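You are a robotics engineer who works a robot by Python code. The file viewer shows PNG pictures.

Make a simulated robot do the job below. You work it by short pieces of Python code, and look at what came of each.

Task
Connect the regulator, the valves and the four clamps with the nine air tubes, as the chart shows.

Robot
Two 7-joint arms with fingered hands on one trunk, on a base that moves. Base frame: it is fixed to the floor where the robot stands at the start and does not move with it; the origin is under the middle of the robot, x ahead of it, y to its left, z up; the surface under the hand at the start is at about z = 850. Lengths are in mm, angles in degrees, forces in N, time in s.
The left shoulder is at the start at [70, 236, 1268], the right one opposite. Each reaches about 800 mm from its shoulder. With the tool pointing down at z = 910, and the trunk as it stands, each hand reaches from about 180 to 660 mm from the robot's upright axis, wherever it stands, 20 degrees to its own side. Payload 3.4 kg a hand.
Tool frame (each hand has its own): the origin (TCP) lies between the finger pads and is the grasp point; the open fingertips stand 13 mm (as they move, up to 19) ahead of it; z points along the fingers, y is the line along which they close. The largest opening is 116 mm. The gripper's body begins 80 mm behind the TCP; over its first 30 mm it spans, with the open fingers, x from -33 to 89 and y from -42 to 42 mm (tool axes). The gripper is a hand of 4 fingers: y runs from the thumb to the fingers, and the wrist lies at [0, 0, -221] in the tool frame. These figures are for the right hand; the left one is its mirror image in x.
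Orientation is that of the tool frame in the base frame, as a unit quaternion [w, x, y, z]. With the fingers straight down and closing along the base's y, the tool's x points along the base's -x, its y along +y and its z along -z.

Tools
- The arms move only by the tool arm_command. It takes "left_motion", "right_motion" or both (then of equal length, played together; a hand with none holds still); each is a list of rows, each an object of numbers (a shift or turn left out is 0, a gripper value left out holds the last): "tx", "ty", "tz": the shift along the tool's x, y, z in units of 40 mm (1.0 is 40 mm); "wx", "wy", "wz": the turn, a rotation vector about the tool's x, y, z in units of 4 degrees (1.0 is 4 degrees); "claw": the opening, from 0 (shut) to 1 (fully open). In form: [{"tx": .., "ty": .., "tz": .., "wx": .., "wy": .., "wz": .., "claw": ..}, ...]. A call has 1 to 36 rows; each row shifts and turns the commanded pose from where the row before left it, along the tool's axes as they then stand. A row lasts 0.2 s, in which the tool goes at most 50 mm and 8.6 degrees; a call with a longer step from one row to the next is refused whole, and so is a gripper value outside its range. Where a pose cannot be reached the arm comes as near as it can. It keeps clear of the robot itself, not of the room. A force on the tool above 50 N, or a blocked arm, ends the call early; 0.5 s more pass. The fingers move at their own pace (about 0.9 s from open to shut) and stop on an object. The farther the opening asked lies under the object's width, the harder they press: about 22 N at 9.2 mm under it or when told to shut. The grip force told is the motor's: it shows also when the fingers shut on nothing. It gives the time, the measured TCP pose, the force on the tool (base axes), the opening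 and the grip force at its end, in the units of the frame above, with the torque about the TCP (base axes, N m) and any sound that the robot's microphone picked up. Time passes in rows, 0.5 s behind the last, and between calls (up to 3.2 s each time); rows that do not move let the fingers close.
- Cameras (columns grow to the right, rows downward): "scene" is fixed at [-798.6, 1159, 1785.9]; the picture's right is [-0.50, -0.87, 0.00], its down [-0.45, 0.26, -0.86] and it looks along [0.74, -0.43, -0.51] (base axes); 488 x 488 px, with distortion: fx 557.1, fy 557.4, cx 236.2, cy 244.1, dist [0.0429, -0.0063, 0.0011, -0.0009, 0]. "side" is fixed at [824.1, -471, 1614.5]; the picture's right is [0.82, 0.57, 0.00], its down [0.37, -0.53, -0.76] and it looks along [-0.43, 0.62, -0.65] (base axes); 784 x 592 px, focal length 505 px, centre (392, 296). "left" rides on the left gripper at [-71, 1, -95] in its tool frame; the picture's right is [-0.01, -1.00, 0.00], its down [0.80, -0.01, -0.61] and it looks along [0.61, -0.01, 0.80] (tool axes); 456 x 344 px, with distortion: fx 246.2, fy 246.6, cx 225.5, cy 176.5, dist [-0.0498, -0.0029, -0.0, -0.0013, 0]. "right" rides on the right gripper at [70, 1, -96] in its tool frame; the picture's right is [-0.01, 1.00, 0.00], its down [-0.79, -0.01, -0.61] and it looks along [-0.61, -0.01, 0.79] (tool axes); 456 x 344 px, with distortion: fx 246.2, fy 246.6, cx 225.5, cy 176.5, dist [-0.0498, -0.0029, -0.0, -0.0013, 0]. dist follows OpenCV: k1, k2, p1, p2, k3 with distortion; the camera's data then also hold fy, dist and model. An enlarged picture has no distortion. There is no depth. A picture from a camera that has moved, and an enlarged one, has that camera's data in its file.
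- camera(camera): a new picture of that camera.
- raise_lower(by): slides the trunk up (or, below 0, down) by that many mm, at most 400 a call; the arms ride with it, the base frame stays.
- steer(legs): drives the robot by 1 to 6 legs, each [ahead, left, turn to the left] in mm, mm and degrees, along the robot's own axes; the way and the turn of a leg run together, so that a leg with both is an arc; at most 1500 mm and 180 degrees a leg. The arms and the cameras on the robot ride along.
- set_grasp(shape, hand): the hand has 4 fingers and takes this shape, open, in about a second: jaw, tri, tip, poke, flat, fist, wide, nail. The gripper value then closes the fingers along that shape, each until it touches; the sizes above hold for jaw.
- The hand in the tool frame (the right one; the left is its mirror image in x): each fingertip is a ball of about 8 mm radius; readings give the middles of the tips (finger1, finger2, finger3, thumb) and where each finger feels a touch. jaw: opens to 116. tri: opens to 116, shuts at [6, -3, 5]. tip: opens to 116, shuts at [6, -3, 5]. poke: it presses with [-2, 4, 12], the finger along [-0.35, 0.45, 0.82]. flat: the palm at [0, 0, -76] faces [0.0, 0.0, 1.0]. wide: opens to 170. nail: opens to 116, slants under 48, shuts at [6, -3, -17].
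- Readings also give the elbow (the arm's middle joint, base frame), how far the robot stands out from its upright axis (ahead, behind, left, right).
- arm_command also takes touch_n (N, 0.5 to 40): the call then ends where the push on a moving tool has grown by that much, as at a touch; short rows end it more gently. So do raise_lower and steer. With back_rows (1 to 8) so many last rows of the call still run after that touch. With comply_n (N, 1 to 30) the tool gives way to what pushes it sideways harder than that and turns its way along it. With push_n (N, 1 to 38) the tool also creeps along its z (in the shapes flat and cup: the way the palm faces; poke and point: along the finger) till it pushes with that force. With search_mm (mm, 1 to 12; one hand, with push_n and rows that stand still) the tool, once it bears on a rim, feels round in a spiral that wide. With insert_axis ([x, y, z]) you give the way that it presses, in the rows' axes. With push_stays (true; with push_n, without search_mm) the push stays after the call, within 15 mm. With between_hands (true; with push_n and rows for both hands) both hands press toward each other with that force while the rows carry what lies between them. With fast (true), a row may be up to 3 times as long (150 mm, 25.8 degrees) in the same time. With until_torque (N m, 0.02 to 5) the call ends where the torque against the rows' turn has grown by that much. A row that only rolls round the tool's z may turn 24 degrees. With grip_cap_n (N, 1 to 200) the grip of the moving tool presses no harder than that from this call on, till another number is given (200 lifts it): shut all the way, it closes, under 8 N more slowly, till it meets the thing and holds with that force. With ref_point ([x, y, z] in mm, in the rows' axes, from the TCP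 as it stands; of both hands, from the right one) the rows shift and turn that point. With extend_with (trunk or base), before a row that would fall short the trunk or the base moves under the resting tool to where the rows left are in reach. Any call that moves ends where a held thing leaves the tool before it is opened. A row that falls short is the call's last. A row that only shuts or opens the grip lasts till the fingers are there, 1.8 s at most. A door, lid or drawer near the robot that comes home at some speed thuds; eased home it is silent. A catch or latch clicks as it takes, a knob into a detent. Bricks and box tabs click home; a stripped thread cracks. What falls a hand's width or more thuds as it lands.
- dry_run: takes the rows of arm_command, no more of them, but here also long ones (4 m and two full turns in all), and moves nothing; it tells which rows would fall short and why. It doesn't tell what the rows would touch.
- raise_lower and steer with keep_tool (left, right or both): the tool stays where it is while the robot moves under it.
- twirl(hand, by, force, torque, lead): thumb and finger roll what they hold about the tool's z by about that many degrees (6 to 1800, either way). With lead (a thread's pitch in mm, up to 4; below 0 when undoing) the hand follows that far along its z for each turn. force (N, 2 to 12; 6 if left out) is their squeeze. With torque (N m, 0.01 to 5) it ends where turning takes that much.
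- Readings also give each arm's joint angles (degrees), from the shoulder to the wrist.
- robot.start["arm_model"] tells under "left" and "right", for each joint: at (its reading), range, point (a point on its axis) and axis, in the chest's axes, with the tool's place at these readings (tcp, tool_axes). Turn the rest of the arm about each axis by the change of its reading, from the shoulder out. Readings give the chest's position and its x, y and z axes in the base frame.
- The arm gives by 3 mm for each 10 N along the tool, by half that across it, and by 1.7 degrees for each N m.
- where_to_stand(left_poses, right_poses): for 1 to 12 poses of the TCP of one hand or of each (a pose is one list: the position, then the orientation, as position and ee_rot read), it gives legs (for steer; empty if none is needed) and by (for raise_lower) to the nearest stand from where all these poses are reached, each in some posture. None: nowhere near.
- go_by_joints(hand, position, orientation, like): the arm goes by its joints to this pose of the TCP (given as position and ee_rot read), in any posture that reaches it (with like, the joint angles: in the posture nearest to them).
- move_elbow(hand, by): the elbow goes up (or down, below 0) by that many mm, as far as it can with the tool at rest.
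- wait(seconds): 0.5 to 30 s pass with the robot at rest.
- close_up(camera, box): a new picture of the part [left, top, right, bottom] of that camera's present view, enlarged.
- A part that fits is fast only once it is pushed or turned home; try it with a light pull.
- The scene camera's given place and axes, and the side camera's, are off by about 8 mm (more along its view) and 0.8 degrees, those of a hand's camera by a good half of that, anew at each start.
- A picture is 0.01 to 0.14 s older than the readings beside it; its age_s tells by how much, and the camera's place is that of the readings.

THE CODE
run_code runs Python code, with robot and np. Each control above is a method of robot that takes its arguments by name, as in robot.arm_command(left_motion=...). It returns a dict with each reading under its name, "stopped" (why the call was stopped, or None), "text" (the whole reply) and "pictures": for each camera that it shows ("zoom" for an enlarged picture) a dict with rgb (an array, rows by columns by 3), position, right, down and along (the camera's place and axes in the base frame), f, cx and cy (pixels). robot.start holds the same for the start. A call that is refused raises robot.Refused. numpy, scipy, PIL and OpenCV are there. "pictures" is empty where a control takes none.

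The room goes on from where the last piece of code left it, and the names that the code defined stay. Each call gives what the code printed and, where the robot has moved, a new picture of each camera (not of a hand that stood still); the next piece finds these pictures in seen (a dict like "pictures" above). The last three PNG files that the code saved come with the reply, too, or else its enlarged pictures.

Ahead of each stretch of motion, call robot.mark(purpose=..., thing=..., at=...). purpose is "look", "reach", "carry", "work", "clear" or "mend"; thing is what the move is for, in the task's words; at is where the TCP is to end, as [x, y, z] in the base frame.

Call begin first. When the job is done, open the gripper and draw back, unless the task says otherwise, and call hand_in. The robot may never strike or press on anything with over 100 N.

Request:
begin()

```text
The code runs in /workdir/runs/start0.
time: 0.0
left_position: [335.8, 460.5, 1154.0]
left_ee_rot: [-0.001, 0.001, 1.0, 0.0]
left_ft_force: [0.0, -0.6, -0.6]
left_torque: [-0.01, 0.01, -0.02]
left_grip_width: 115.9
left_grip_force: 0.0
left_shape: jaw
left_fingertips: [[-18.8, 66.0, 4.6], [18.8, 65.9, 5.1], [18.4, -65.0, 5.1], [-19.2, -66.1, 5.0]]
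left_joint angles: [28.1, 121.7, -26.5, 114.5, -62.6, 83.5, -81.9]
left_elbow: [26.5, 475.5, 1398.1]
right_position: [474.0, -9.5, 1225.4]
right_ee_rot: [0.0, 0.0, 1.0, -0.001]
right_ft_force: [-0.2, -0.9, 0.3]
right_torque: [0.01, 0.0, 0.0]
right_grip_width: 115.8
right_grip_force: 0.1
right_shape: jaw
right_fingertips: [[18.6, 65.7, 4.5], [-19.4, 66.3, 5.0], [-18.4, -66.6, 5.1], [18.6, -66.3, 5.4]]
right_joint angles: [98.2, 9.3, -67.2, 74.7, 91.7, -115.2, -22.6]
right_elbow: [338.9, -252.7, 1318.8]
trunk travel left (down, up): [-775.0, 165.0]
robot x, y, heading: [0.7, 3.4, 0.2]
stands out: [521.0, 263.0, 545.0, 325.0]
chest position: [2.6, 2.5, 1267.7]
chest axes: [[1.0, 0.0, -0.0022], [0.0, 1.0, -0.0015], [0.0022, 0.0015, 1.0]]
at 0 s; pictures: scene, right, left, side
```

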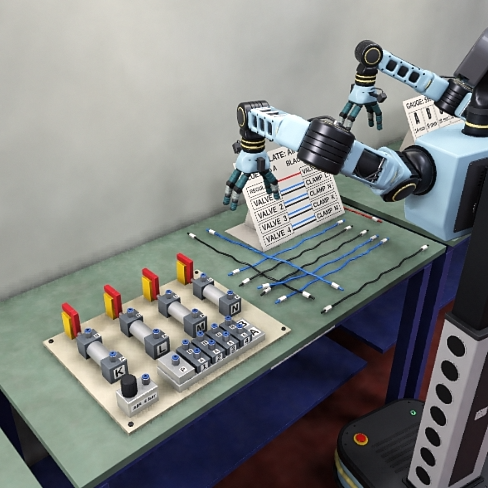

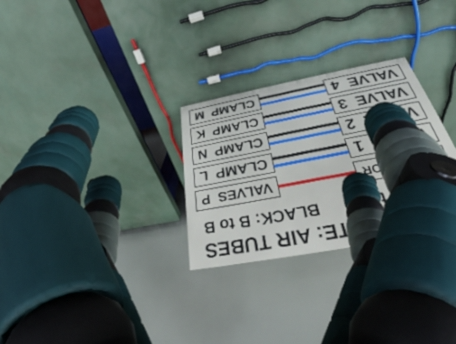

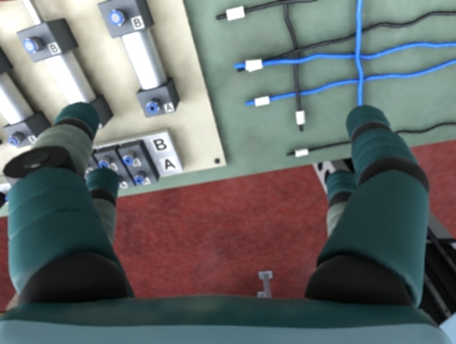

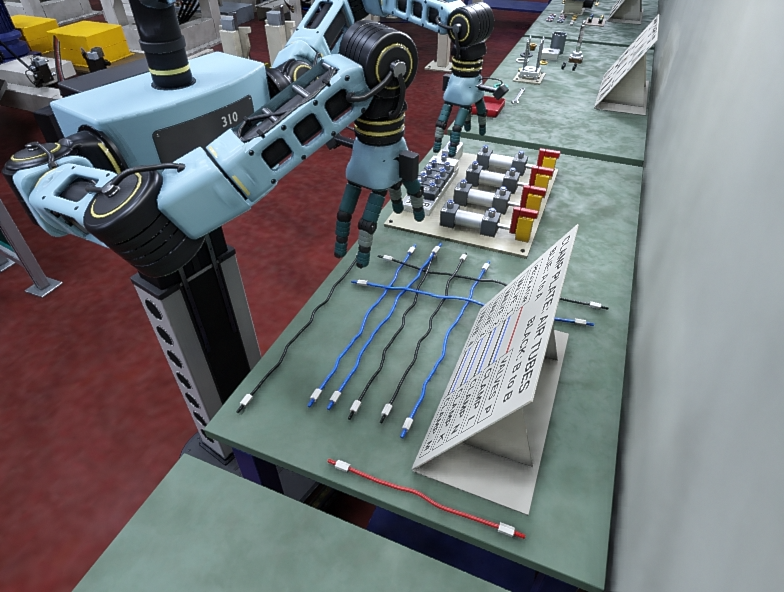

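```python
import numpy as np, json
from PIL import Image
print(robot.start.keys())
print({k:{kk:vv for kk,vv in v.items() if kk!='rgb'} for k,v in robot.start['pictures'].items()})
print(robot.start['arm_model'])
def cu(cam,box,name=None):
    r=robot.close_up(camera=cam,box=box)
    p=r['pictures']['zoom']
    if name: Image.fromarray(p['rgb']).save(name)
    return p
a=cu('scene',[235,140,355,260],'a.png')
b=cu('scene',[40,245,290,445],'b.png')
c=cu('right',[160,40,456,290],'c.png')
print({k:v for k,v in a.items() if k!='rgb'}, a['rgb'].shape,b['rgb'].shape)
```

```text
dict_keys(['stopped', 'text', 'time', 'left_position', 'left_ee_rot', 'left_ft_force', 'left_torque', 'left_grip_width', 'left_grip_force', 'left_shape', 'left_fingertips', 'left_joint angles', 'left_elbow', 'right_position', 'right_ee_rot', 'right_ft_force', 'right_torque', 'right_grip_width', 'right_grip_force', 'right_shape', 'right_fingertips', 'right_joint angles', 'right_elbow', 'trunk travel left (down, up)', 'robot x, y, heading', 'stands out', 'chest position', 'chest axes', 'pictures', 'arm_model'])
{'scene': {'position': array([-798.6, 1159. , 1785.9]), 'right': array([-0.496 , -0.8683,  0.    ]), 'down': array([-0.4466,  0.2551, -0.8576]), 'along': array([ 0.7447, -0.4254, -0.5143]), 'f': 557.1, 'cx': 236.2, 'cy': 244.1, 'fy': 557.4, 'dist': array([ 0.0429, -0.0063,  0.0011, -0.0009,  0.    ]), 'model': 'radial', 'age_s': 0.035}, 'right': {'position': array([ 405. ,   -9.8, 1322. ]), 'right': array([ 0.0093,  1.    , -0.0016]), 'down': array([ 0.7954, -0.0064,  0.606 ]), 'along': array([ 0.606 , -0.0068, -0.7954]), 'f': 246.2, 'cx': 225.5, 'cy': 176.5, 'fy': 246.6, 'dist': array([-0.0498, -0.0029, -0.    , -0.0013,  0.    ]), 'model': 'radial', 'age_s': 0.045}, 'left': {'position': array([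 406. ,  461.2, 1248.5]), 'right': array([ 0.0101, -1.    ,  0.0012]), 'down': array([-0.7934, -0.0074,  0.6086]), 'along': array([-0.6086, -0.0071, -0.7935]), 'f': 246.2, 'cx': 225.5, 'cy': 176.5, 'fy': 246.6, 'dist': array([-0.0498, -0.0029, -0.    , -0.0013,  0.    ]), 'model': 'radial', 'age_s': 0.025}, 'side': {'position': array([ 824.1, -471. , 1614.5]), 'right': array([0.8193, 0.5734, 0.    ]), 'down': array([ 0.3743, -0.5348, -0.7575]), 'along': array([-0.4343,  0.6206, -0.6528]), 'f': 505.2, 'cx': 392.0, 'cy': 296.0, 'age_s': 0.041}}
{'left': {'at': [28.13, 121.66, -26.46, 114.53, -62.64, 83.49, -81.86], 'range': [[-66.0, 170.0], [-23.0, 147.0], [-147.0, 147.0], [2.0, 144.0], [-164.0, 164.0], [-115.0, 115.0], [-172.0, 172.0]], 'point': [[67.2, 167.2, 0.5], [67.2, 234.1, 0.6], [46.8, 303.9, 38.6], [27.0, 473.4, 130.0], [127.6, 484.8, 132.4], [330.6, 455.8, 109.6], [330.8, 455.9, 54.6]], 'axis': [[0.0, -1.0, -0.0015], [0.8808, -0.0007, 0.4735], [0.2485, -0.8505, -0.4636], [-0.0317, 0.4713, -0.8814], [-0.9839, 0.1404, 0.1104], [0.1415, 0.9899, 0.0028], [-0.0034, -0.0024, 1.0]], 'slides': [False, False, False, False, False, False, False], 'tcp': [331.4, 456.3, -111.8], 'tool_axes': [[-1.0, -0.0001, -0.0034], [-0.0001, 1.0, 0.0024], [0.0034, 0.0024, -1.0]]}, 'right': {'at': [98.19, 9.28, -67.19, 74.68, 91.68, -115.24, -22.59], 'range': [[-66.0, 170.0], [-23.0, 147.0], [-147.0, 147.0], [2.0, 144.0], [-164.0, 164.0], [-115.0, 115.0], [-172.0, 172.0]], 'point': [[67.2, -171.1, 0.0], [67.2, -238.0, -0.1], [147.3, -251.3, 11.6], [336.9, -256.1, 50.5], [396.8, -186.5, 93.1], [468.1, -14.3, 181.8], [468.4, -14.2, 126.8]], 'axis': [[0.0, -1.0, -0.0015], [0.1447, 0.0015, -0.9895], [0.9765, -0.1614, 0.1426], [-0.1952, -0.384, 0.9024], [0.3458, 0.8341, 0.4298], [0.9231, -0.3845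, 0.0035], [0.0047, 0.0021, -1.0]], 'slides': [False, False, False, False, False, False, False], 'tcp': [469.2, -13.8, -39.6], 'tool_axes': [[-1.0, 0.0003, -0.0047], [0.0003, 1.0, 0.0021], [0.0047, 0.0021, -1.0]]}}
{'position': array([-798.6, 1159. , 1785.9]), 'right': array([-0.496 , -0.8683,  0.    ]), 'down': array([-0.4466,  0.2551, -0.8576]), 'along': array([ 0.7447, -0.4254, -0.5143]), 'f': 2268.5, 'cx': 4.8, 'cy': 423.1, 'age_s': 0.035} (488, 488, 3) (488, 488, 3)
at 0 s; pictures: a.png, b.png, c.png
```

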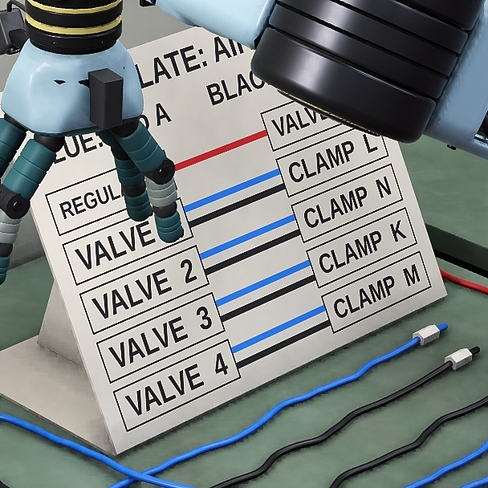

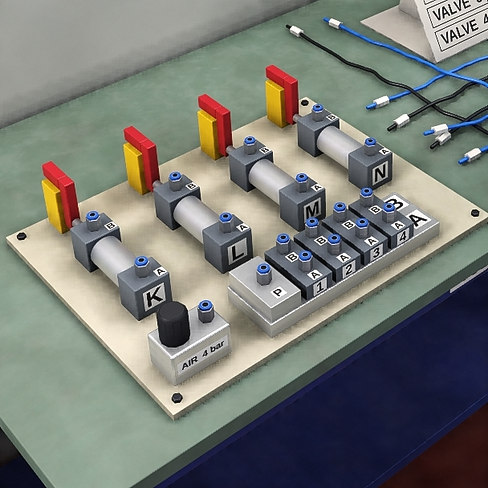

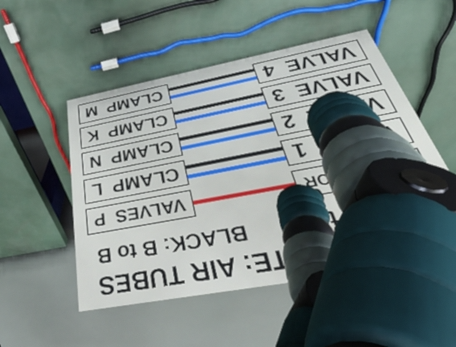

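```python
a=cu('scene',[150,305,255,400],'a.png')
b=cu('side',[385,135,565,270],'b.png')
c=cu('side',[225,225,620,560],'c.png')
print(a['rgb'].shape,b['rgb'].shape)
```

```text
(488, 488, 3) (592, 784, 3)
at 0 s; pictures: a.png, b.png, c.png
```

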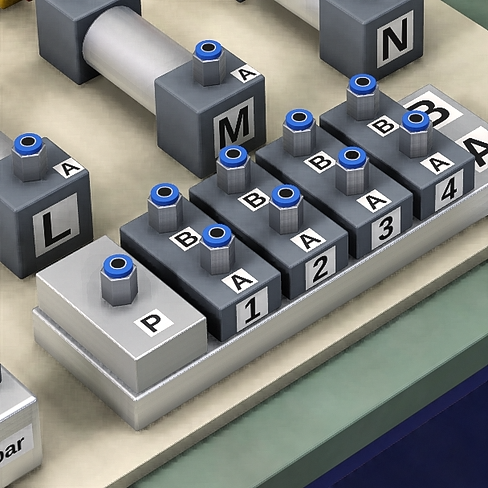

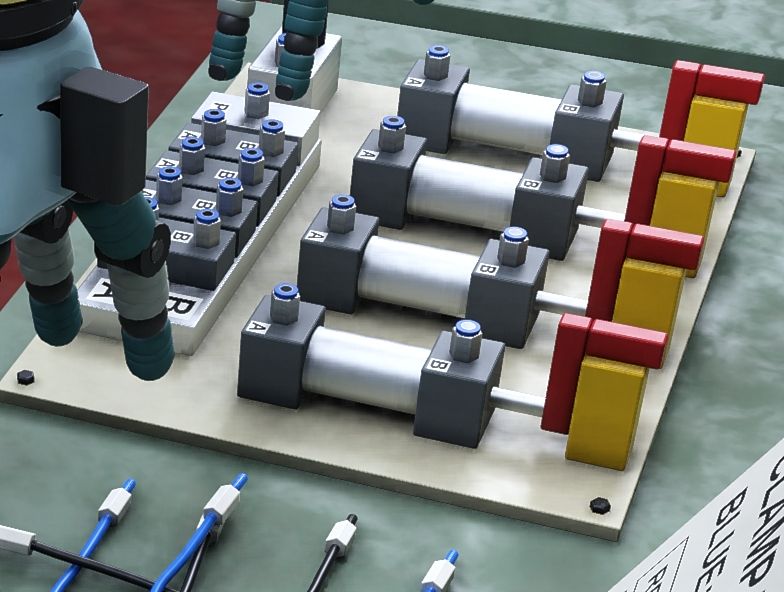

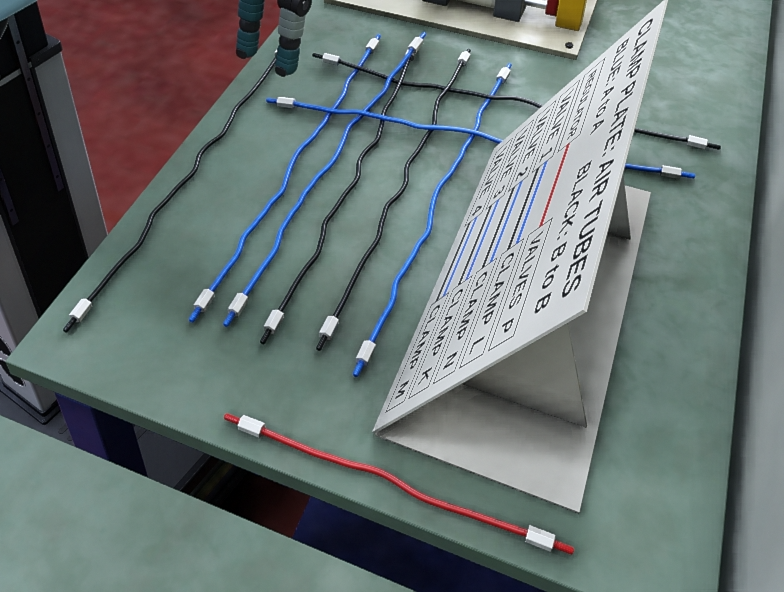

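```python
a=cu('side',[345,235,505,335],'a.png')
b=cu('side',[290,375,430,450],'b.png')
c=cu('scene',[180,220,330,330],'c.png')
print(a['rgb'].shape,b['rgb'].shape)
```

```text
(592, 784, 3) (592, 784, 3)
at 0 s; pictures: a.png, b.png, c.png
```

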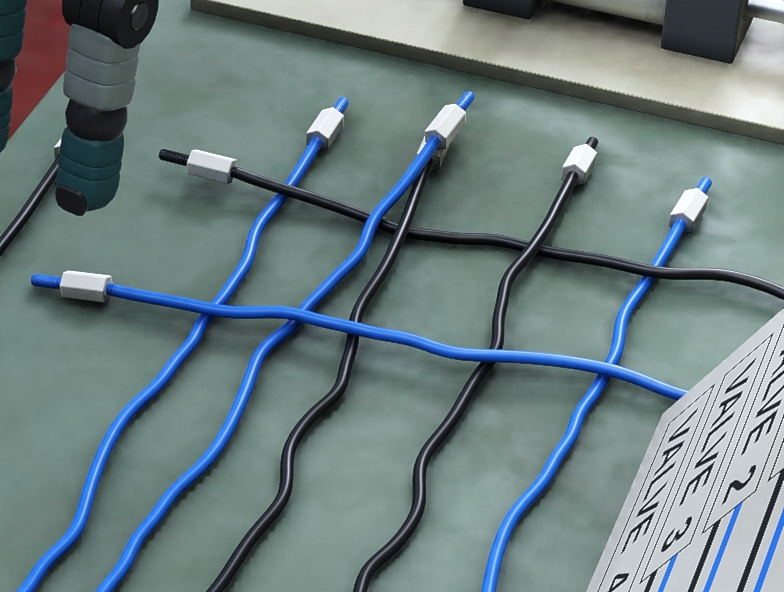

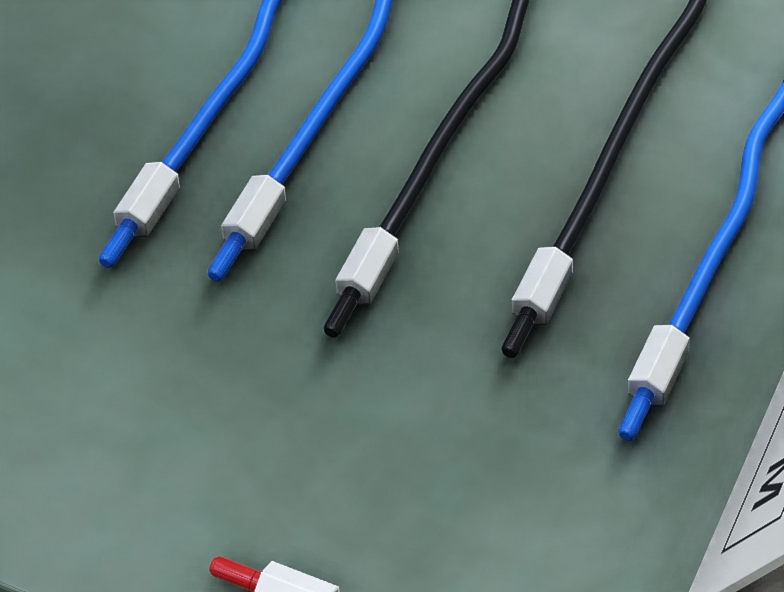

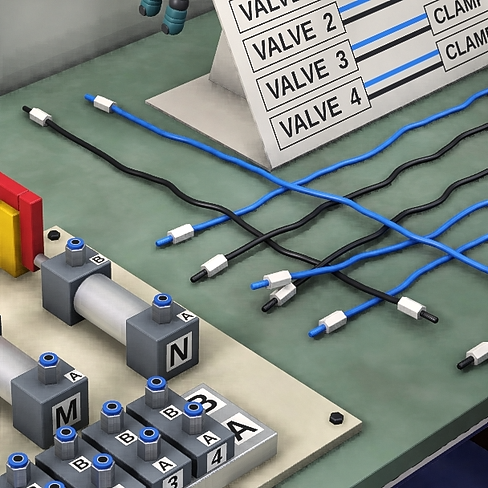

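```python
a=cu('left',[200,0,400,170],'a.png')
b=cu('left',[0,0,240,220],'b.png')
c=cu('scene',[310,190,450,320],'c.png')
print(a['rgb'].shape,b['rgb'].shape)
```

```text
(347, 456, 3) (347, 456, 3)
at 0 s; pictures: a.png, b.png, c.png
```

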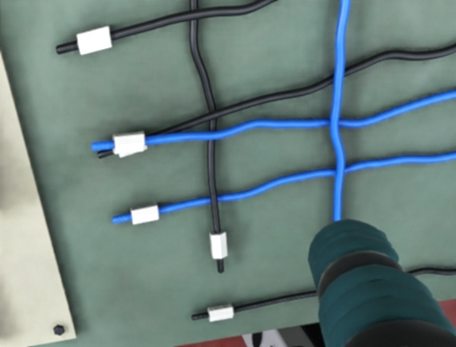

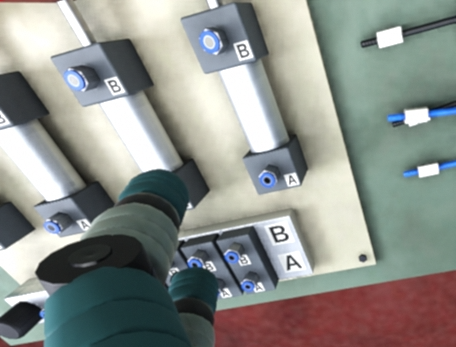

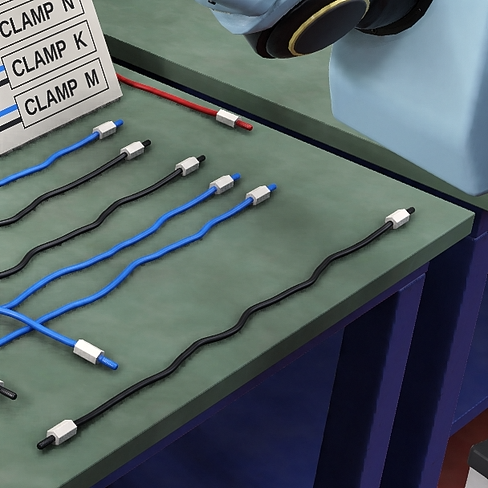

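```python
import cv2
from scipy.spatial.transform import Rotation as Rot
from PIL import ImageDraw
np.set_printoptions(precision=2,suppress=True,linewidth=160)
def KD(p):
    K=np.array([[p['f'],0,p['cx']],[0,p.get('fy',p['f']),p['cy']],[0,0,1.]])
    D=np.array(p['dist'],float) if 'dist' in p else np.zeros(5)
    return K,D
def Rc(p): return np.array([p['right'],p['down'],p['along']],float)
def ray(p,u,v):
    K,D=KD(p)
    n=cv2.undistortPoints(np.array([[[u,v]]],float),K,D)[0,0]
    d=Rc(p).T@np.array([n[0],n[1],1.]); return np.array(p['position'],float),d/np.linalg.norm(d)
def proj(p,X):
    K,D=KD(p); X=np.atleast_2d(np.array(X,float))
    Xc=(X-p['position'])@Rc(p).T
    uv,_=cv2.projectPoints(Xc,np.zeros(3),np.zeros(3),K,D)
    return uv[:,0,:].squeeze()
def onz(p,u,v,z):
    o,d=ray(p,u,v); return o+d*(z-o[2])/d[2]
def tri(obs):
    A=np.zeros((3,3));b=np.zeros(3);rs=[]
    for p,u,v in obs:
        o,d=ray(p,u,v);M=np.eye(3)-np.outer(d,d);A+=M;b+=M@o;rs.append((o,M))
    X=np.linalg.solve(A,b)
    return X,[float(np.linalg.norm(M@(X-o))) for o,M in rs]
S=robot.start['pictures']
z1=cu('scene',[40,245,290,445]); z2=cu('side',[385,135,565,270]); z3=cu('left',[0,0,240,220])
pts={'NB':((318,109),(467,328),(210,40)),'NA':((368,141),(286,291),(267,179)),'MB':((251,141),(514,233),(76,79)),'MA':((301,178),(343,203),(53,224)),'bolt_NR':((475,212),(25,376),(363,258))}
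for k,(a,b,c) in pts.items():
    print(k,tri([(z1,*a),(z2,*b),(z3,*c)]), tri([(z1,*a),(z2,*b)]))
for k,(a,b) in {'LB':((175,176),(556,150)),'LA':((226,216),(393,122)),'KB':((92,215),(593,77)),'KA':((140,260),(438,52)),'P':((264,267),(257,90)),'bolt_FR':((304,102),(600,505))}.items():
    print(k,tri([(z1,*a),(z2,*b)]))
```

```text
NB (array([380.13, 598.02, 916.19]), [12.914035817111087, 17.912385905618407, 10.20563919339328]) (array([373.52, 607.77, 918.52]), [13.615246194781937, 13.615246194781713])
NA (array([270.48, 574.15, 917.88]), [10.226819832591037, 16.416575784313405, 11.401131115143109]) (array([264.2 , 585.26, 920.32]), [10.903903508654102, 10.903903508654306])
MB (array([353.22, 715.34, 917.13]), [12.248956370035982, 19.204208928655138, 9.874170451482824]) (array([348.16, 722.87, 921.13]), [14.62615352548304, 14.626153525482955])
MA (array([234.52, 723.  , 935.04]), [31.531836446893525, 17.06120183144377, 38.552369092426744]) (array([238.71, 700.14, 920.64]), [12.945101512134828, 12.945101512134736])
bolt_NR (array([136.81, 486.04, 854.97]), [11.460462307527056, 16.594762378415737, 12.969306886269349]) (array([128.62, 499.26, 856.73]), [10.37139556560268, 10.371395565602421])
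LB (array([323.64, 839.86, 922.87]), [14.134840553320931, 14.134840553321157])
LA (array([213.91, 814.79, 923.72]), [13.541743687384237, 13.541743687384244])
KB (array([298.93, 956.25, 923.83]), [13.793988752754553, 13.793988752754728])
KA (array([189.13, 932.34, 924.19]), [13.005866397263171, 13.00586639726343])
P (array([108.32, 811.57, 921.14]), [12.73860132352579, 12.738601323525698])
bolt_FR (array([485.92, 576.01, 854.02]), [12.473471395596027, 12.473471395596054])
at 0 s; pictures: 014_zoom.png, 015_zoom.png, 016_zoom.png
```

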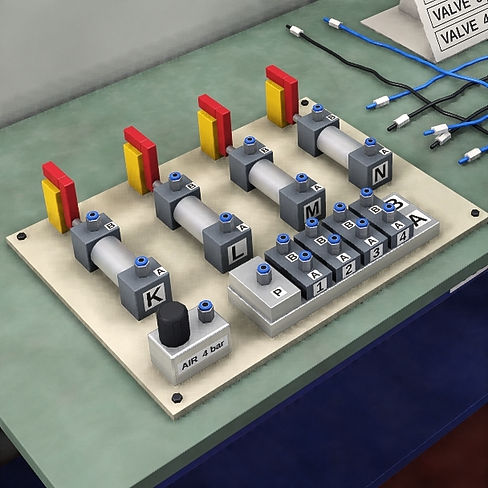

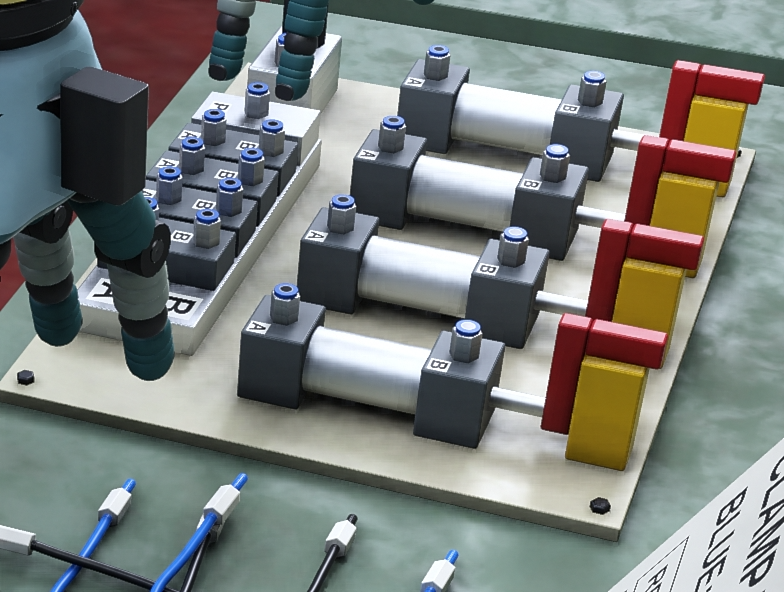

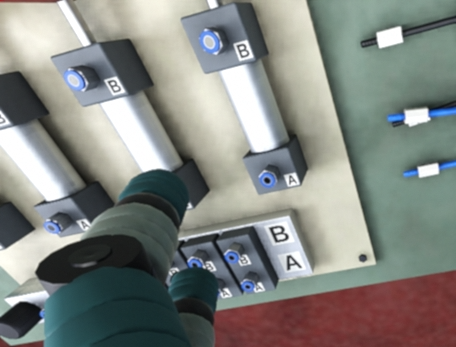

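```python
a=cu('side',[300,120,480,280],'a.png')
b=cu('scene',[205,125,295,215],'b.png')
c=cu('side',[320,440,385,490],'c.png')
```

```text
at 0 s; pictures: a.png, b.png, c.png
```

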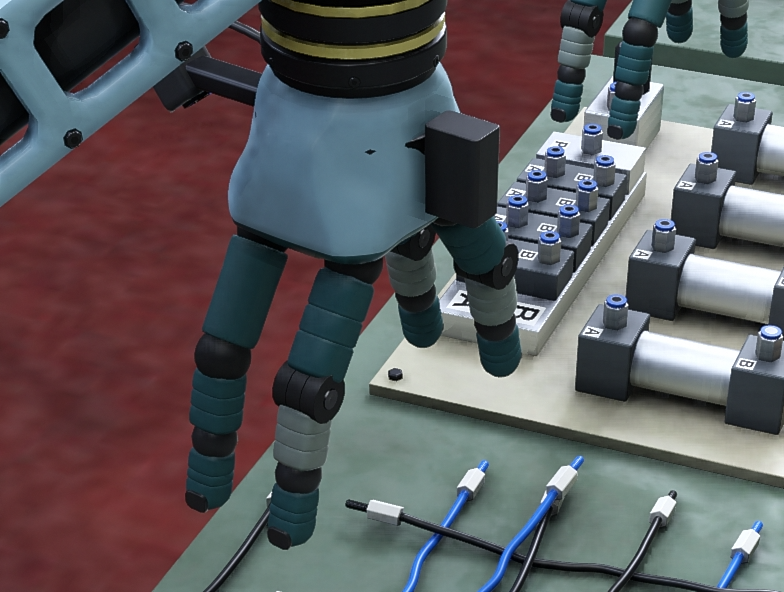

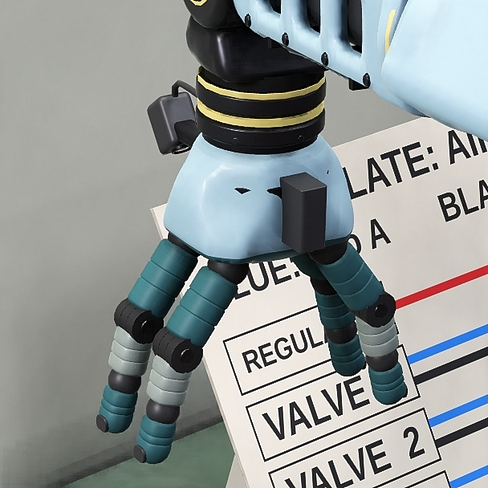

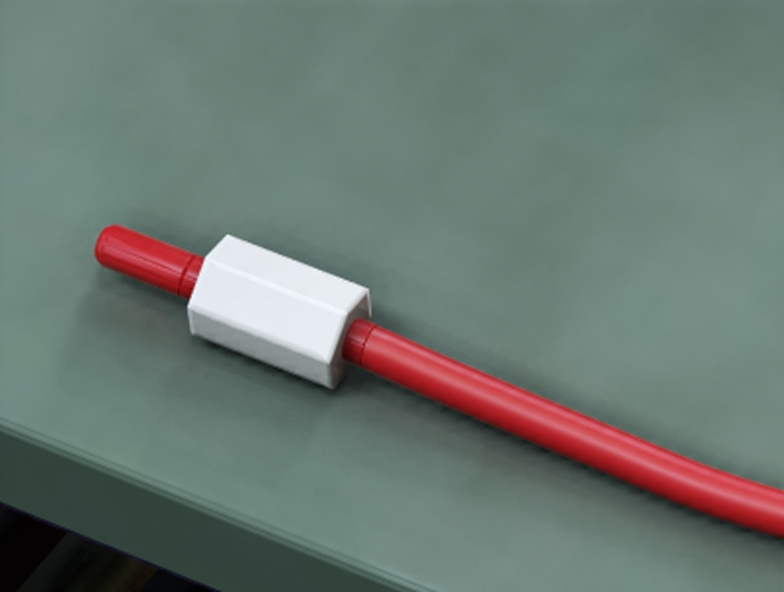

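```python
import time, os
print(os.cpu_count())
t=time.time(); p=cu('side',[320,440,450,538]); print(time.time()-t, {k:v for k,v in p.items() if k!='rgb'})
t=time.time(); r=robot.camera(camera='side'); print(time.time()-t, r.keys(), r['text'][:300])
print([m for m in dir(robot) if not m.startswith('_')])
def show(imgs,name,cols=None,size=None):
    ims=[Image.fromarray(i) if isinstance(i,np.ndarray) else i for i in imgs]
    if size: ims=[i.resize((size,int(i.size[1]*size/i.size[0])),Image.LANCZOS) for i in ims]
    cols=cols or len(ims); rows=(len(ims)+cols-1)//cols
    w=max(i.size[0] for i in ims);h=max(i.size[1] for i in ims)
    o=Image.new('RGB',(w*cols,h*rows))
    for k,i in enumerate(ims): o.paste(i,((k%cols)*w,(k//cols)*h))
    o.save(name)
Image.fromarray(S['left']['rgb']).resize((1368,1032),Image.BICUBIC).save('a.png')
Image.fromarray(S['right']['rgb']).resize((1368,1032),Image.BICUBIC).save('b.png')
Image.fromarray(S['scene']['rgb']).resize((1464,1464),Image.BICUBIC).save('c.png')
```

```text
2
1.0320594310760498 {'position': array([ 824.1, -471. , 1614.5]), 'right': array([0.82, 0.57, 0.  ]), 'down': array([ 0.37, -0.53, -0.76]), 'along': array([-0.43,  0.62, -0.65]), 'f': 3046.7, 'cx': 434.2, 'cy': -867.9, 'age_s': 0.041}
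0.9573485851287842 dict_keys(['stopped', 'text', 'taken', 'pictures']) taken
['Refused', 'start']
at 0 s; pictures: a.png, b.png, c.png
```

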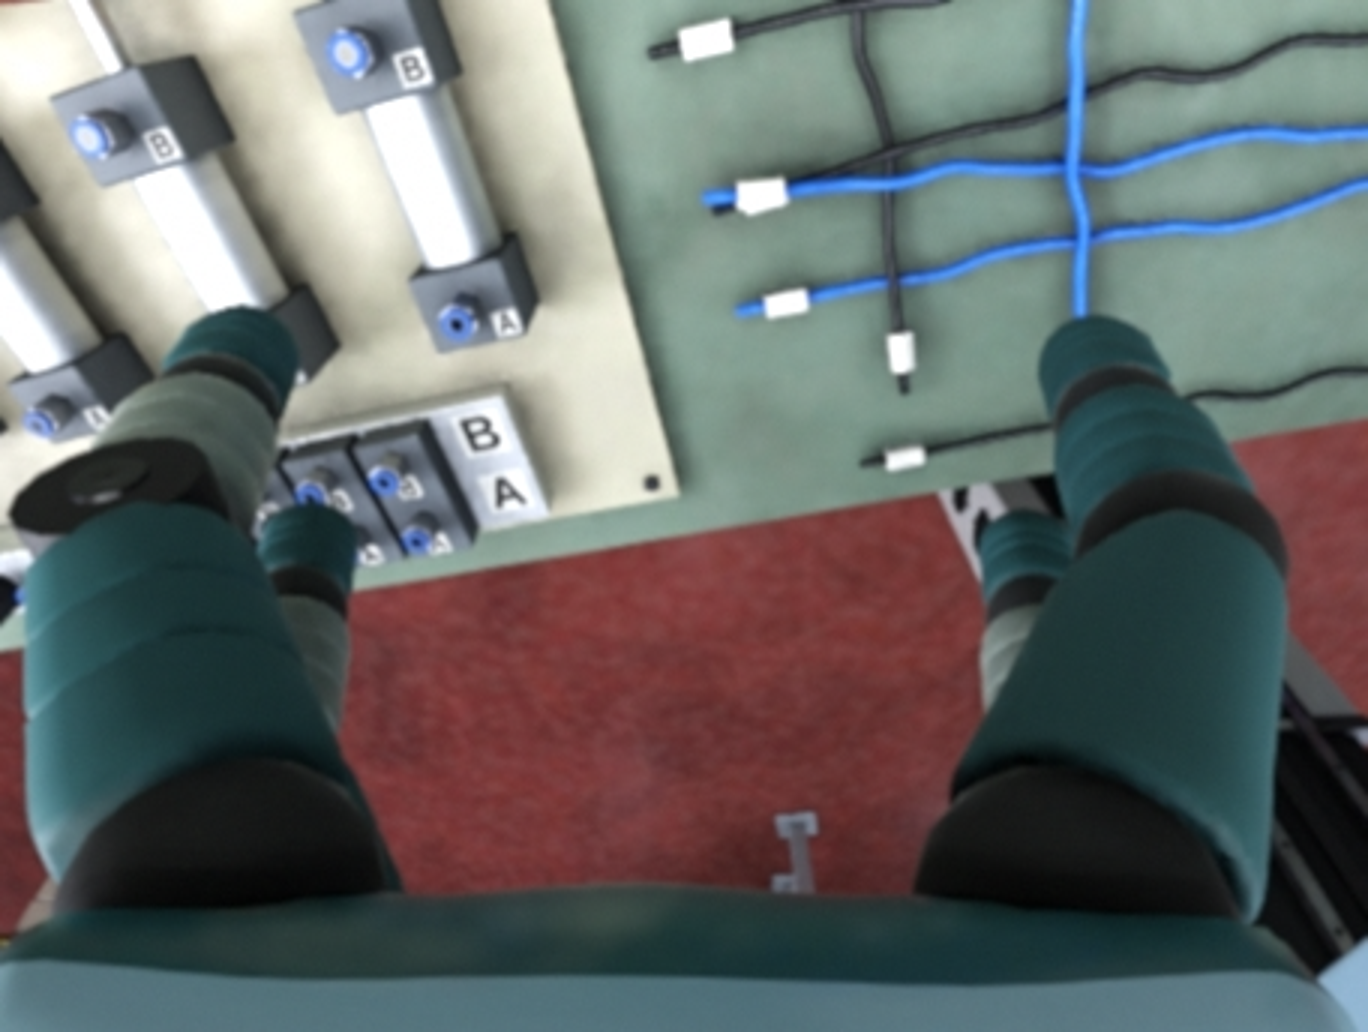

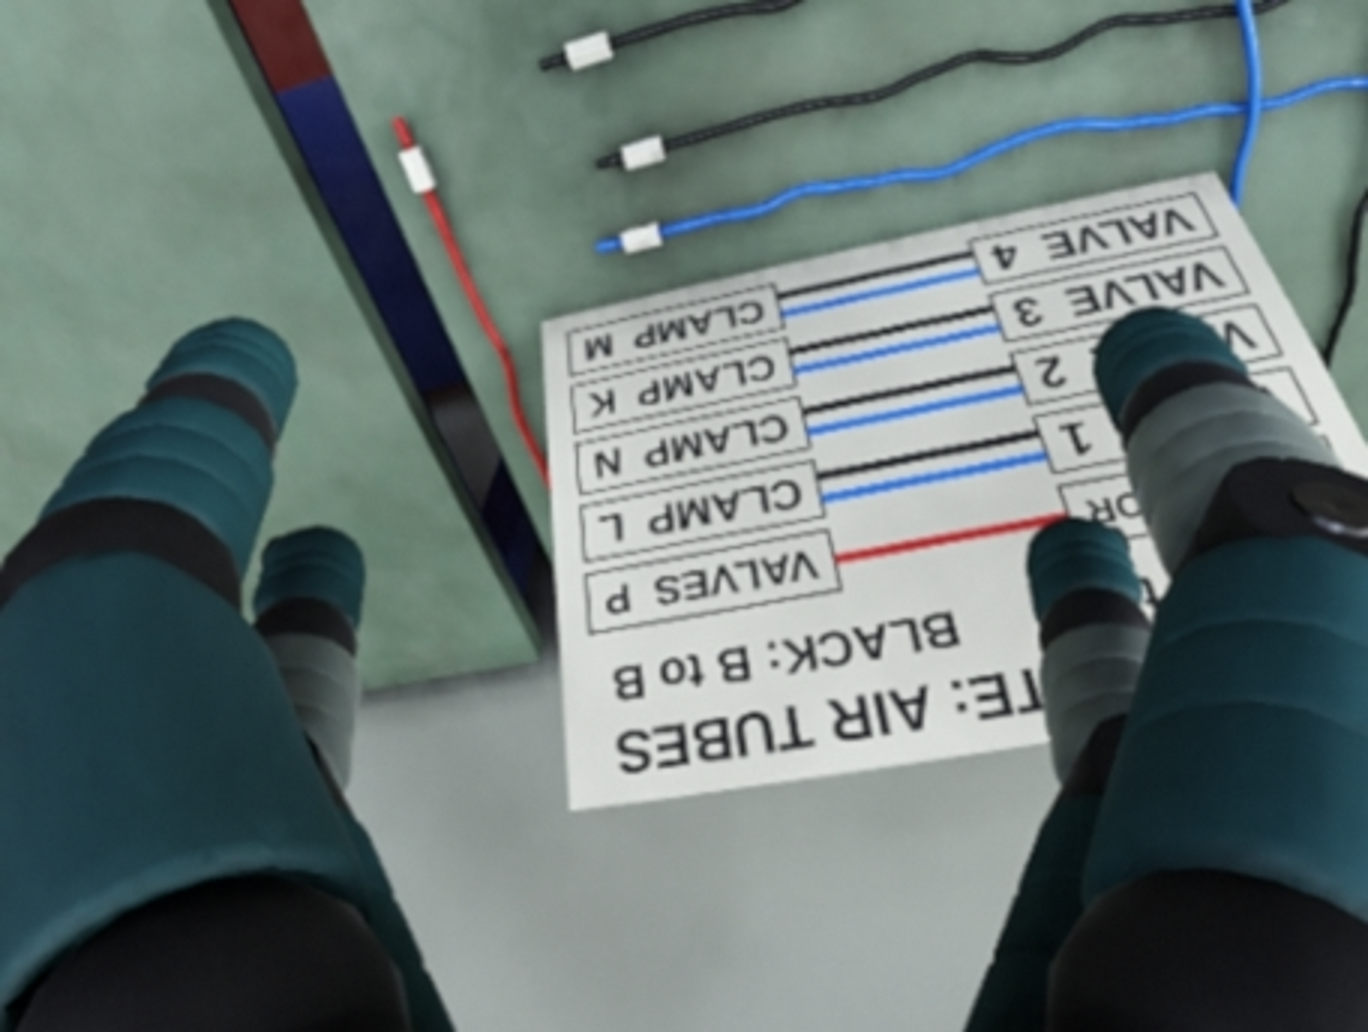

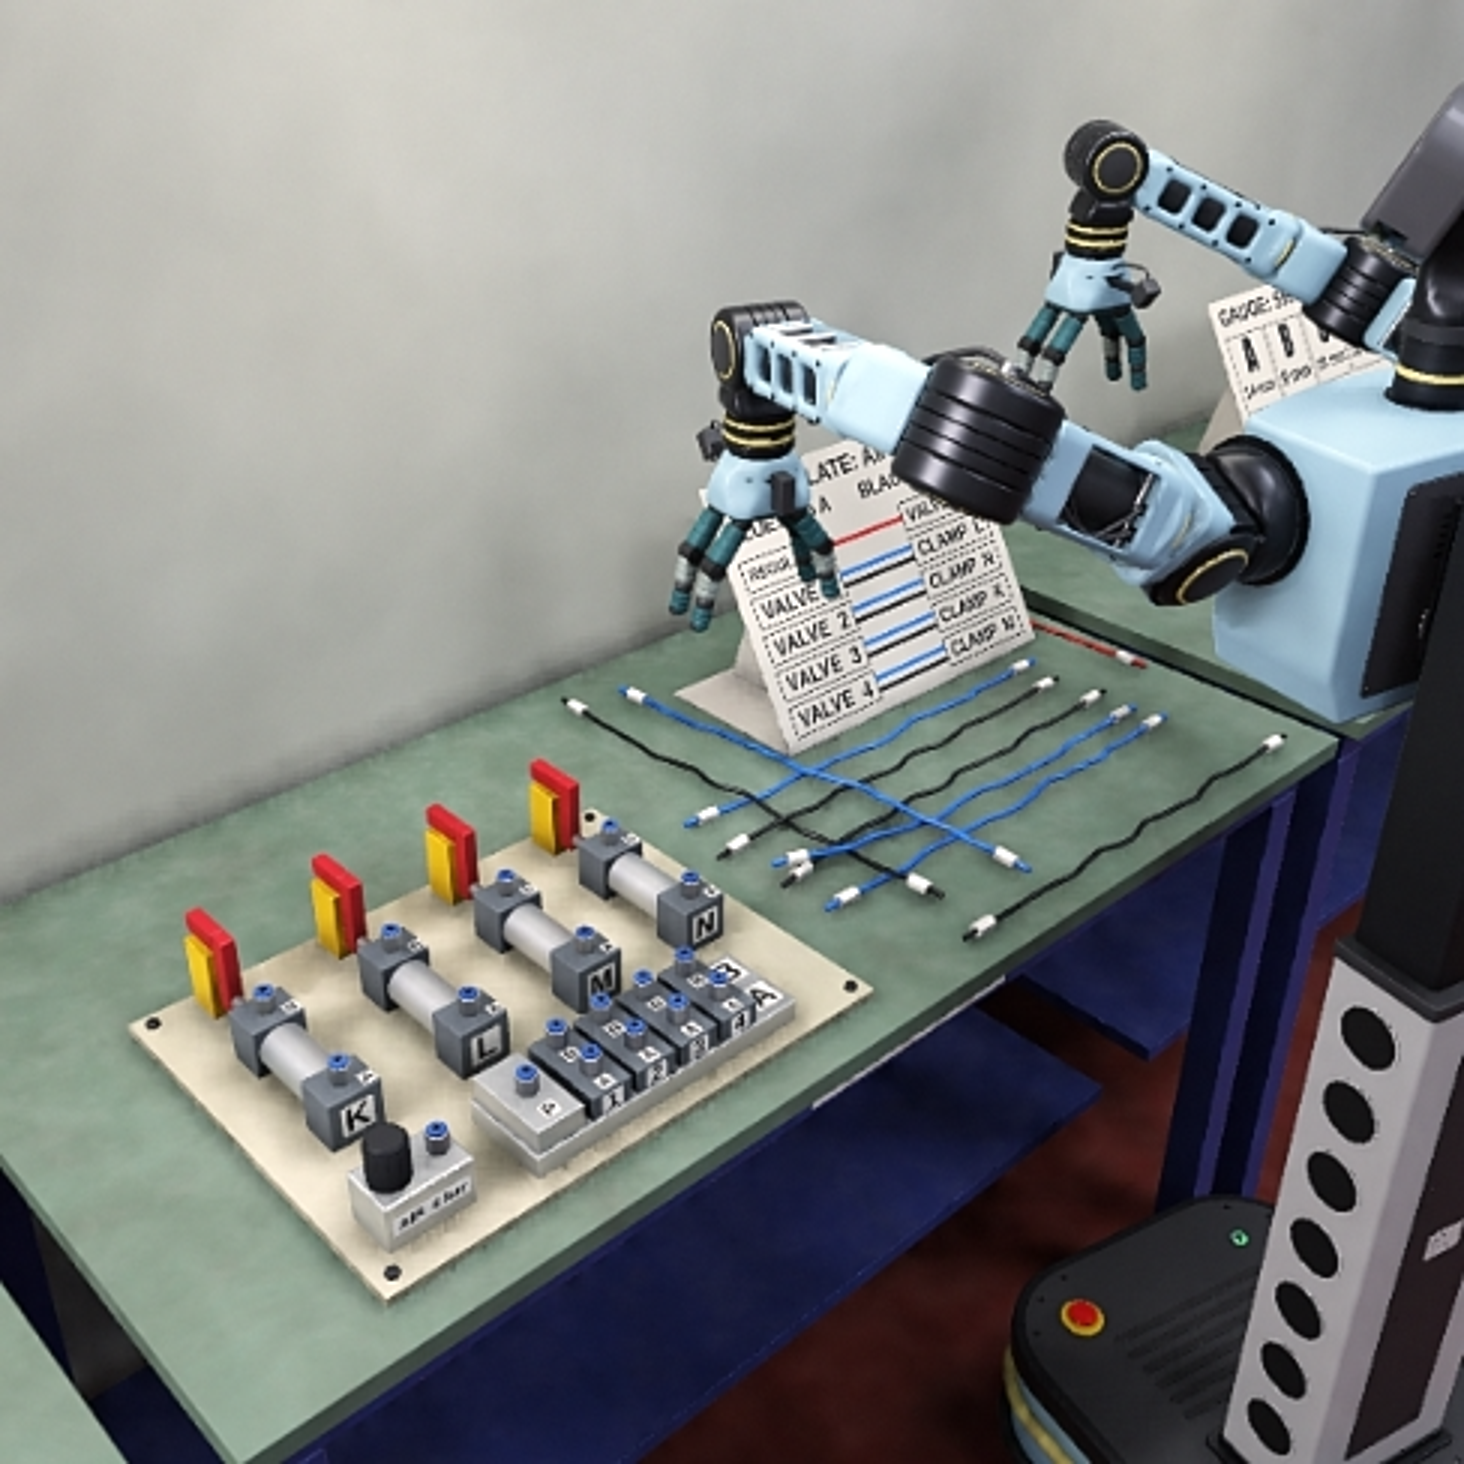

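```python
SZ={'scene':(488,488),'side':(784,592),'left':(456,344),'right':(456,344)}
def zoom(cam,u,v,k=6.0):
    W,H=SZ[cam]; w,h=W/k,H/k
    l=int(round(min(max(u-w/2,0),W-w)));t=int(round(min(max(v-h/2,0),H-h)))
    return cu(cam,[l,t,min(W,l+int(round(w))),min(H,t+int(round(h)))])
def xfer(pa,u,v,pb):
    o,d=ray(pa,u,v); return proj(pb,o+d*1000)
def crop(img,u,v,r):
    im=Image.fromarray(img).crop((int(u-r),int(v-r),int(u+r),int(v+r))); return im,int(u-r),int(v-r)
def det_sleeve(p,u,v,r=90):
    im,x0,y0=crop(p['rgb'],u,v,r); a=np.array(im).astype(int)
    mn=a.min(2);mx=a.max(2)
    g=a[...,1]-(a[...,0]+a[...,2])/2
    m=((g<6)&(mx-mn<32)&(mn>95))|(mn>190)
    m=cv2.morphologyEx(m.astype(np.uint8),cv2.MORPH_OPEN,np.ones((5,5),np.uint8))
    n,l,st,c=cv2.connectedComponentsWithStats(m)
    best=min([i for i in range(1,n) if st[i,4]>150],key=lambda i:np.hypot(c[i][0]-r,c[i][1]-r))
    hull=cv2.convexHull(np.argwhere(l==best)[:,::-1].astype(np.int32)); M=cv2.moments(hull)
    cx,cy=M['m10']/M['m00'],M['m01']/M['m00']
    b=np.array(im); cv2.polylines(b,[hull],True,(255,0,0),1); cv2.circle(b,(int(cx),int(cy)),2,(255,0,0),-1)
    return cx+x0,cy+y0,b
def det_port(p,u,v,r=45):
    im,x0,y0=crop(p['rgb'],u,v,r); a=np.array(im).astype(int)
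    m=((a[...,2]-a[...,0]>45)&(a[...,2]-a[...,1]>25)).astype(np.uint8)
    m=cv2.morphologyEx(m,cv2.MORPH_CLOSE,np.ones((3,3),np.uint8))
    n,l,st,c=cv2.connectedComponentsWithStats(m)
    best=min([i for i in range(1,n) if st[i,4]>40],key=lambda i:np.hypot(c[i][0]-r,c[i][1]-r))
    hull=cv2.convexHull(np.argwhere(l==best)[:,::-1].astype(np.int32)); M=cv2.moments(hull)
    cx,cy=M['m10']/M['m00'],M['m01']/M['m00']
    b=np.array(im); cv2.polylines(b,[hull],True,(255,0,0),1); cv2.circle(b,(int(cx),int(cy)),1,(255,0,0),-1)
    return cx+x0,cy+y0,b
man={'scene':{k:(u/3-.33,v/3-.33) for k,(u,v) in dict(T7f=(576,707),T7n=(919,883),T8f=(634,695),T8n=(1007,857),T6L=(707,815),T6R=(1021,666),T5L=(737,845),T5R=(1043,684),T4R=(1091,696),T2L=(846,898),T3R=(1122,711),T2R=(1154,720),T1L=(985,925),T1R=(1273,743),Rn=(1128,659),
 NB=(610,828),NA=(690,877),MB=(506,877),MA=(586,933),LB=(391,931),LA=(468,995),KB=(263,992),KA=(338,1062),G=(436,1130),P=(526,1072),B1=(557,1026),A1=(590,1051),B2=(601,1002),A2=(635,1026),B3=(644,979),A3=(678,1002),B4=(685,957),A4=(719,979)).items()},
'side':dict(T7n=(384,258),T7f=(597,305),T8n=(361,283),T8f=(581,321),T6L=(486,266),T6R=(407,424),T5L=(463,257),T5R=(387,410),T4R=(356,406),T3R=(334,397),T2L=(412,250),T2R=(316,395),T1R=(245,401),Rn=(342,466),Rf=(507,530)),
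'left':{k:(u/3-.33,v/3-.33) for k,(u,v) in dict(T5L=(706,40),T2L=(785,302),T7n=(901,353),T1L=(905,458),NB=(347,52),MB=(90,135),NA=(456,323),LA=(40,423),B4=(383,481),B3=(311,494),A4=(417,541)).items()},
'right':{k:(u/3-.33,v/3-.33) for k,(u,v) in dict(T4R=(588,50),T5R=(643,153),T6R=(641,239),Rn=(417,170)).items()}}
for k,(u,v) in dict(NB=(467,328),NA=(286,291),MB=(514,233),MA=(343,203),LB=(556,150),LA=(393,122),KB=(593,77),KA=(438,52),P=(257,90),A1=(214,116),B1=(272,126),A2=(191,144),B2=(252,155),A3=(169,174),B3=(230,185),B4=(207,216)).items():
    man['side'][k]=tuple(xfer(z2,u,v,S['side']))
OBS=[] # (name, cam, pic-meta, u, v)
def meta(p): return {k:v for k,v in p.items() if k!='rgb'}
tiles={'s':[],'p':[]}
for cam,d in man.items():
    zs=[]
    for k,(u,v) in d.items():
        p=None
        for q in zs:
            uu,vv=xfer(S[cam],u,v,q)
            if 70<uu<q['rgb'].shape[1]-70 and 70<vv<q['rgb'].shape[0]-70: p=q;break
        if p is None: p=zoom(cam,u,v); zs.append(p)
        uu,vv=xfer(S[cam],u,v,p)
        try:
            if k[0] in 'TR': cx,cy,b=det_sleeve(p,uu,vv); key='s'
            else: cx,cy,b=det_port(p,uu,vv,45 if cam!='left' else 70); key='p'
        except Exception as e: print(cam,k,e); continue
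        b=cv2.resize(b,(150,150)); cv2.putText(b,cam[:2]+k,(2,12),0,.45,(255,255,0),1); tiles[key].append(b)
        OBS.append((k,cam,meta(p),cx,cy))
show(tiles['s'],'a.png',8);show(tiles['p'],'b.png',8)
```

```text
at 0 s; pictures: a.png, b.png
```

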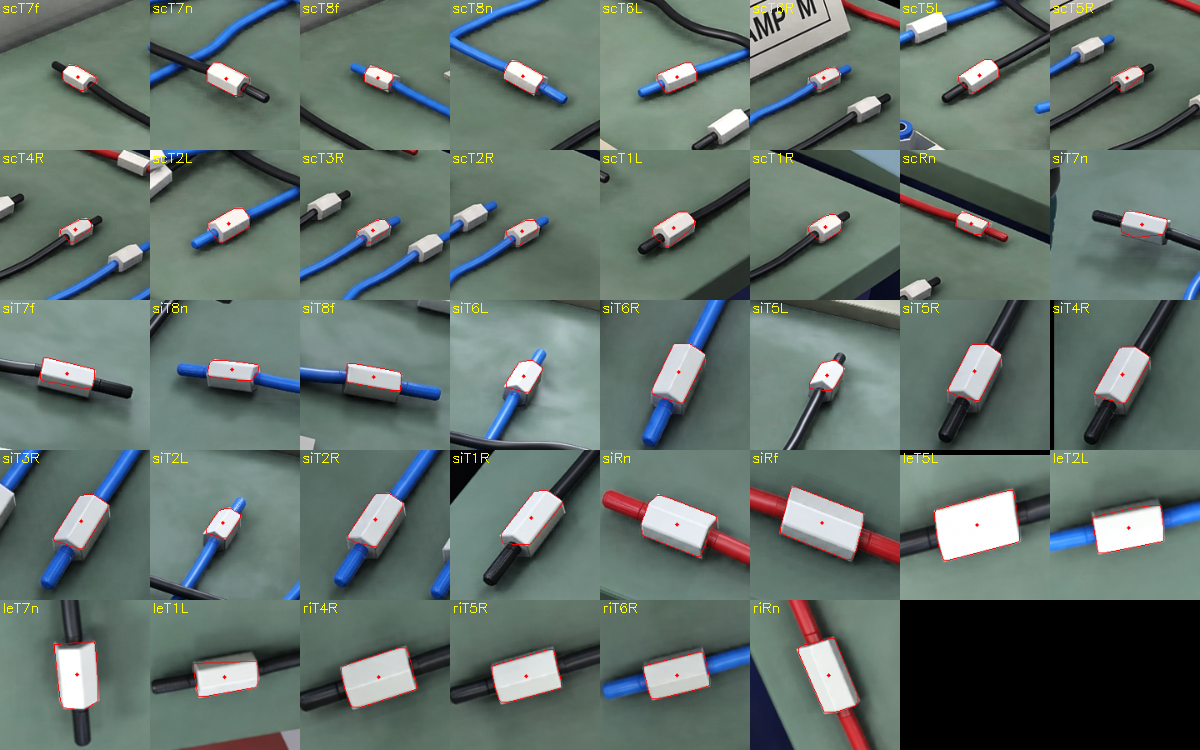

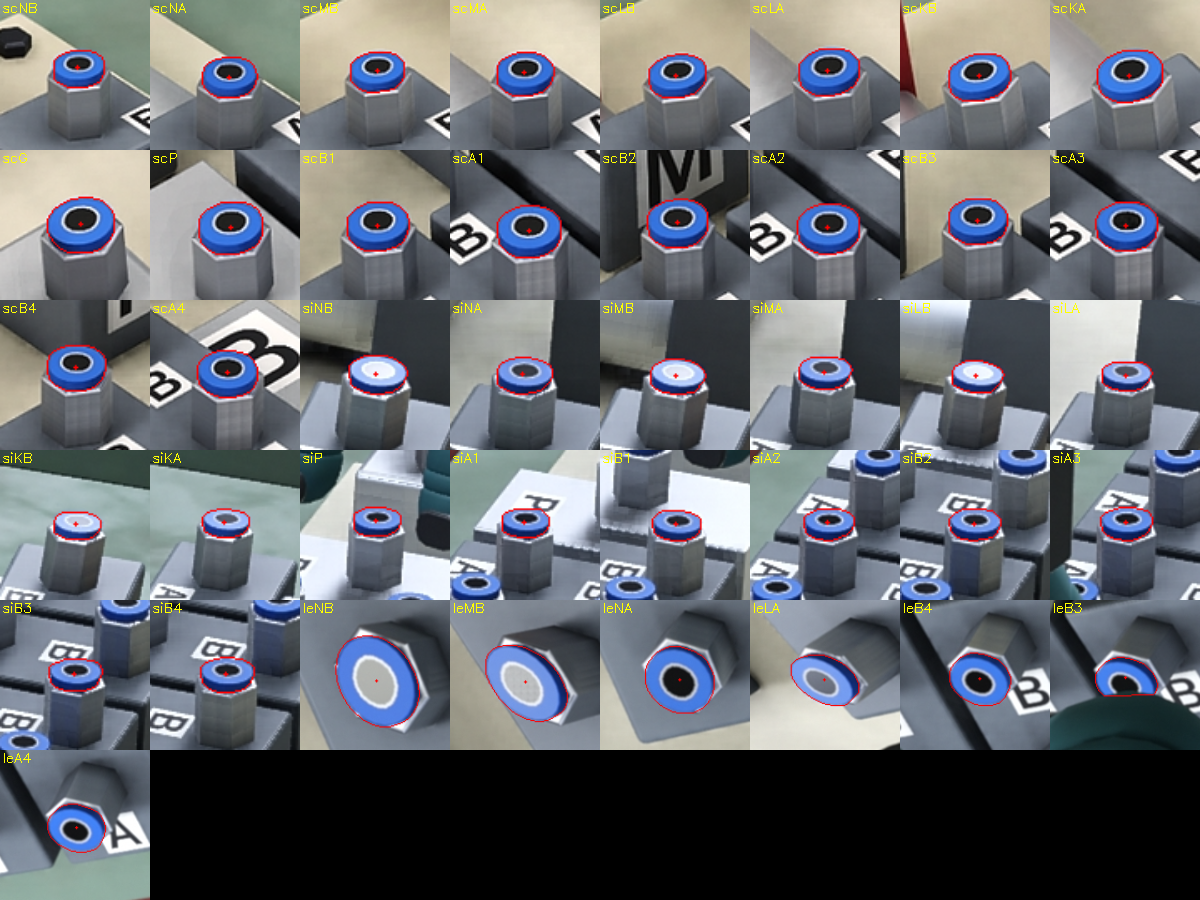

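```python
def Rq(q): return Rot.from_quat([q[1],q[2],q[3],q[0]]).as_matrix()
def qR(R):
    q=Rot.from_matrix(R).as_quat(); return [float(q[3]),float(q[0]),float(q[1]),float(q[2])]
st=robot.start
def tips(st,h): return np.array(st[h+'_position'])+np.array(st[h+'_fingertips'])@Rq(st[h+'_ee_rot']).T
zt=[('side','right',cu('side',[310,190,440,288])),('side','left',cu('side',[390,85,520,183])),('scene','left',cu('scene',[210,150,291,231])),('scene','right',cu('scene',[320,70,401,151]))]
ims=[]
for cam,h,p in zt:
    b=p['rgb'].copy()
    for i,(u,v) in enumerate(proj(p,tips(st,h))):
        cv2.circle(b,(int(u),int(v)),2,(255,0,0),-1); cv2.putText(b,str(i),(int(u)+4,int(v)),0,.5,(255,255,0),1)
    print(cam,h,proj(p,tips(st,h)).round(0).tolist())
    ims.append(b)
show(ims[:1],'a.png');show(ims[1:2],'b.png');show(ims[2:],'c.png')
```

```text
side right [[495.0, 142.0], [627.0, 191.0], [281.0, 466.0], [148.0, 407.0]]
side left [[519.0, 308.0], [429.0, 285.0], [246.0, 411.0], [338.0, 440.0]]
scene left [[105.0, 265.0], [148.0, 300.0], [405.0, 234.0], [361.0, 203.0]]
scene right [[162.0, 339.0], [114.0, 319.0], [314.0, 278.0], [361.0, 298.0]]
at 0 s; pictures: a.png, b.png, c.png
```

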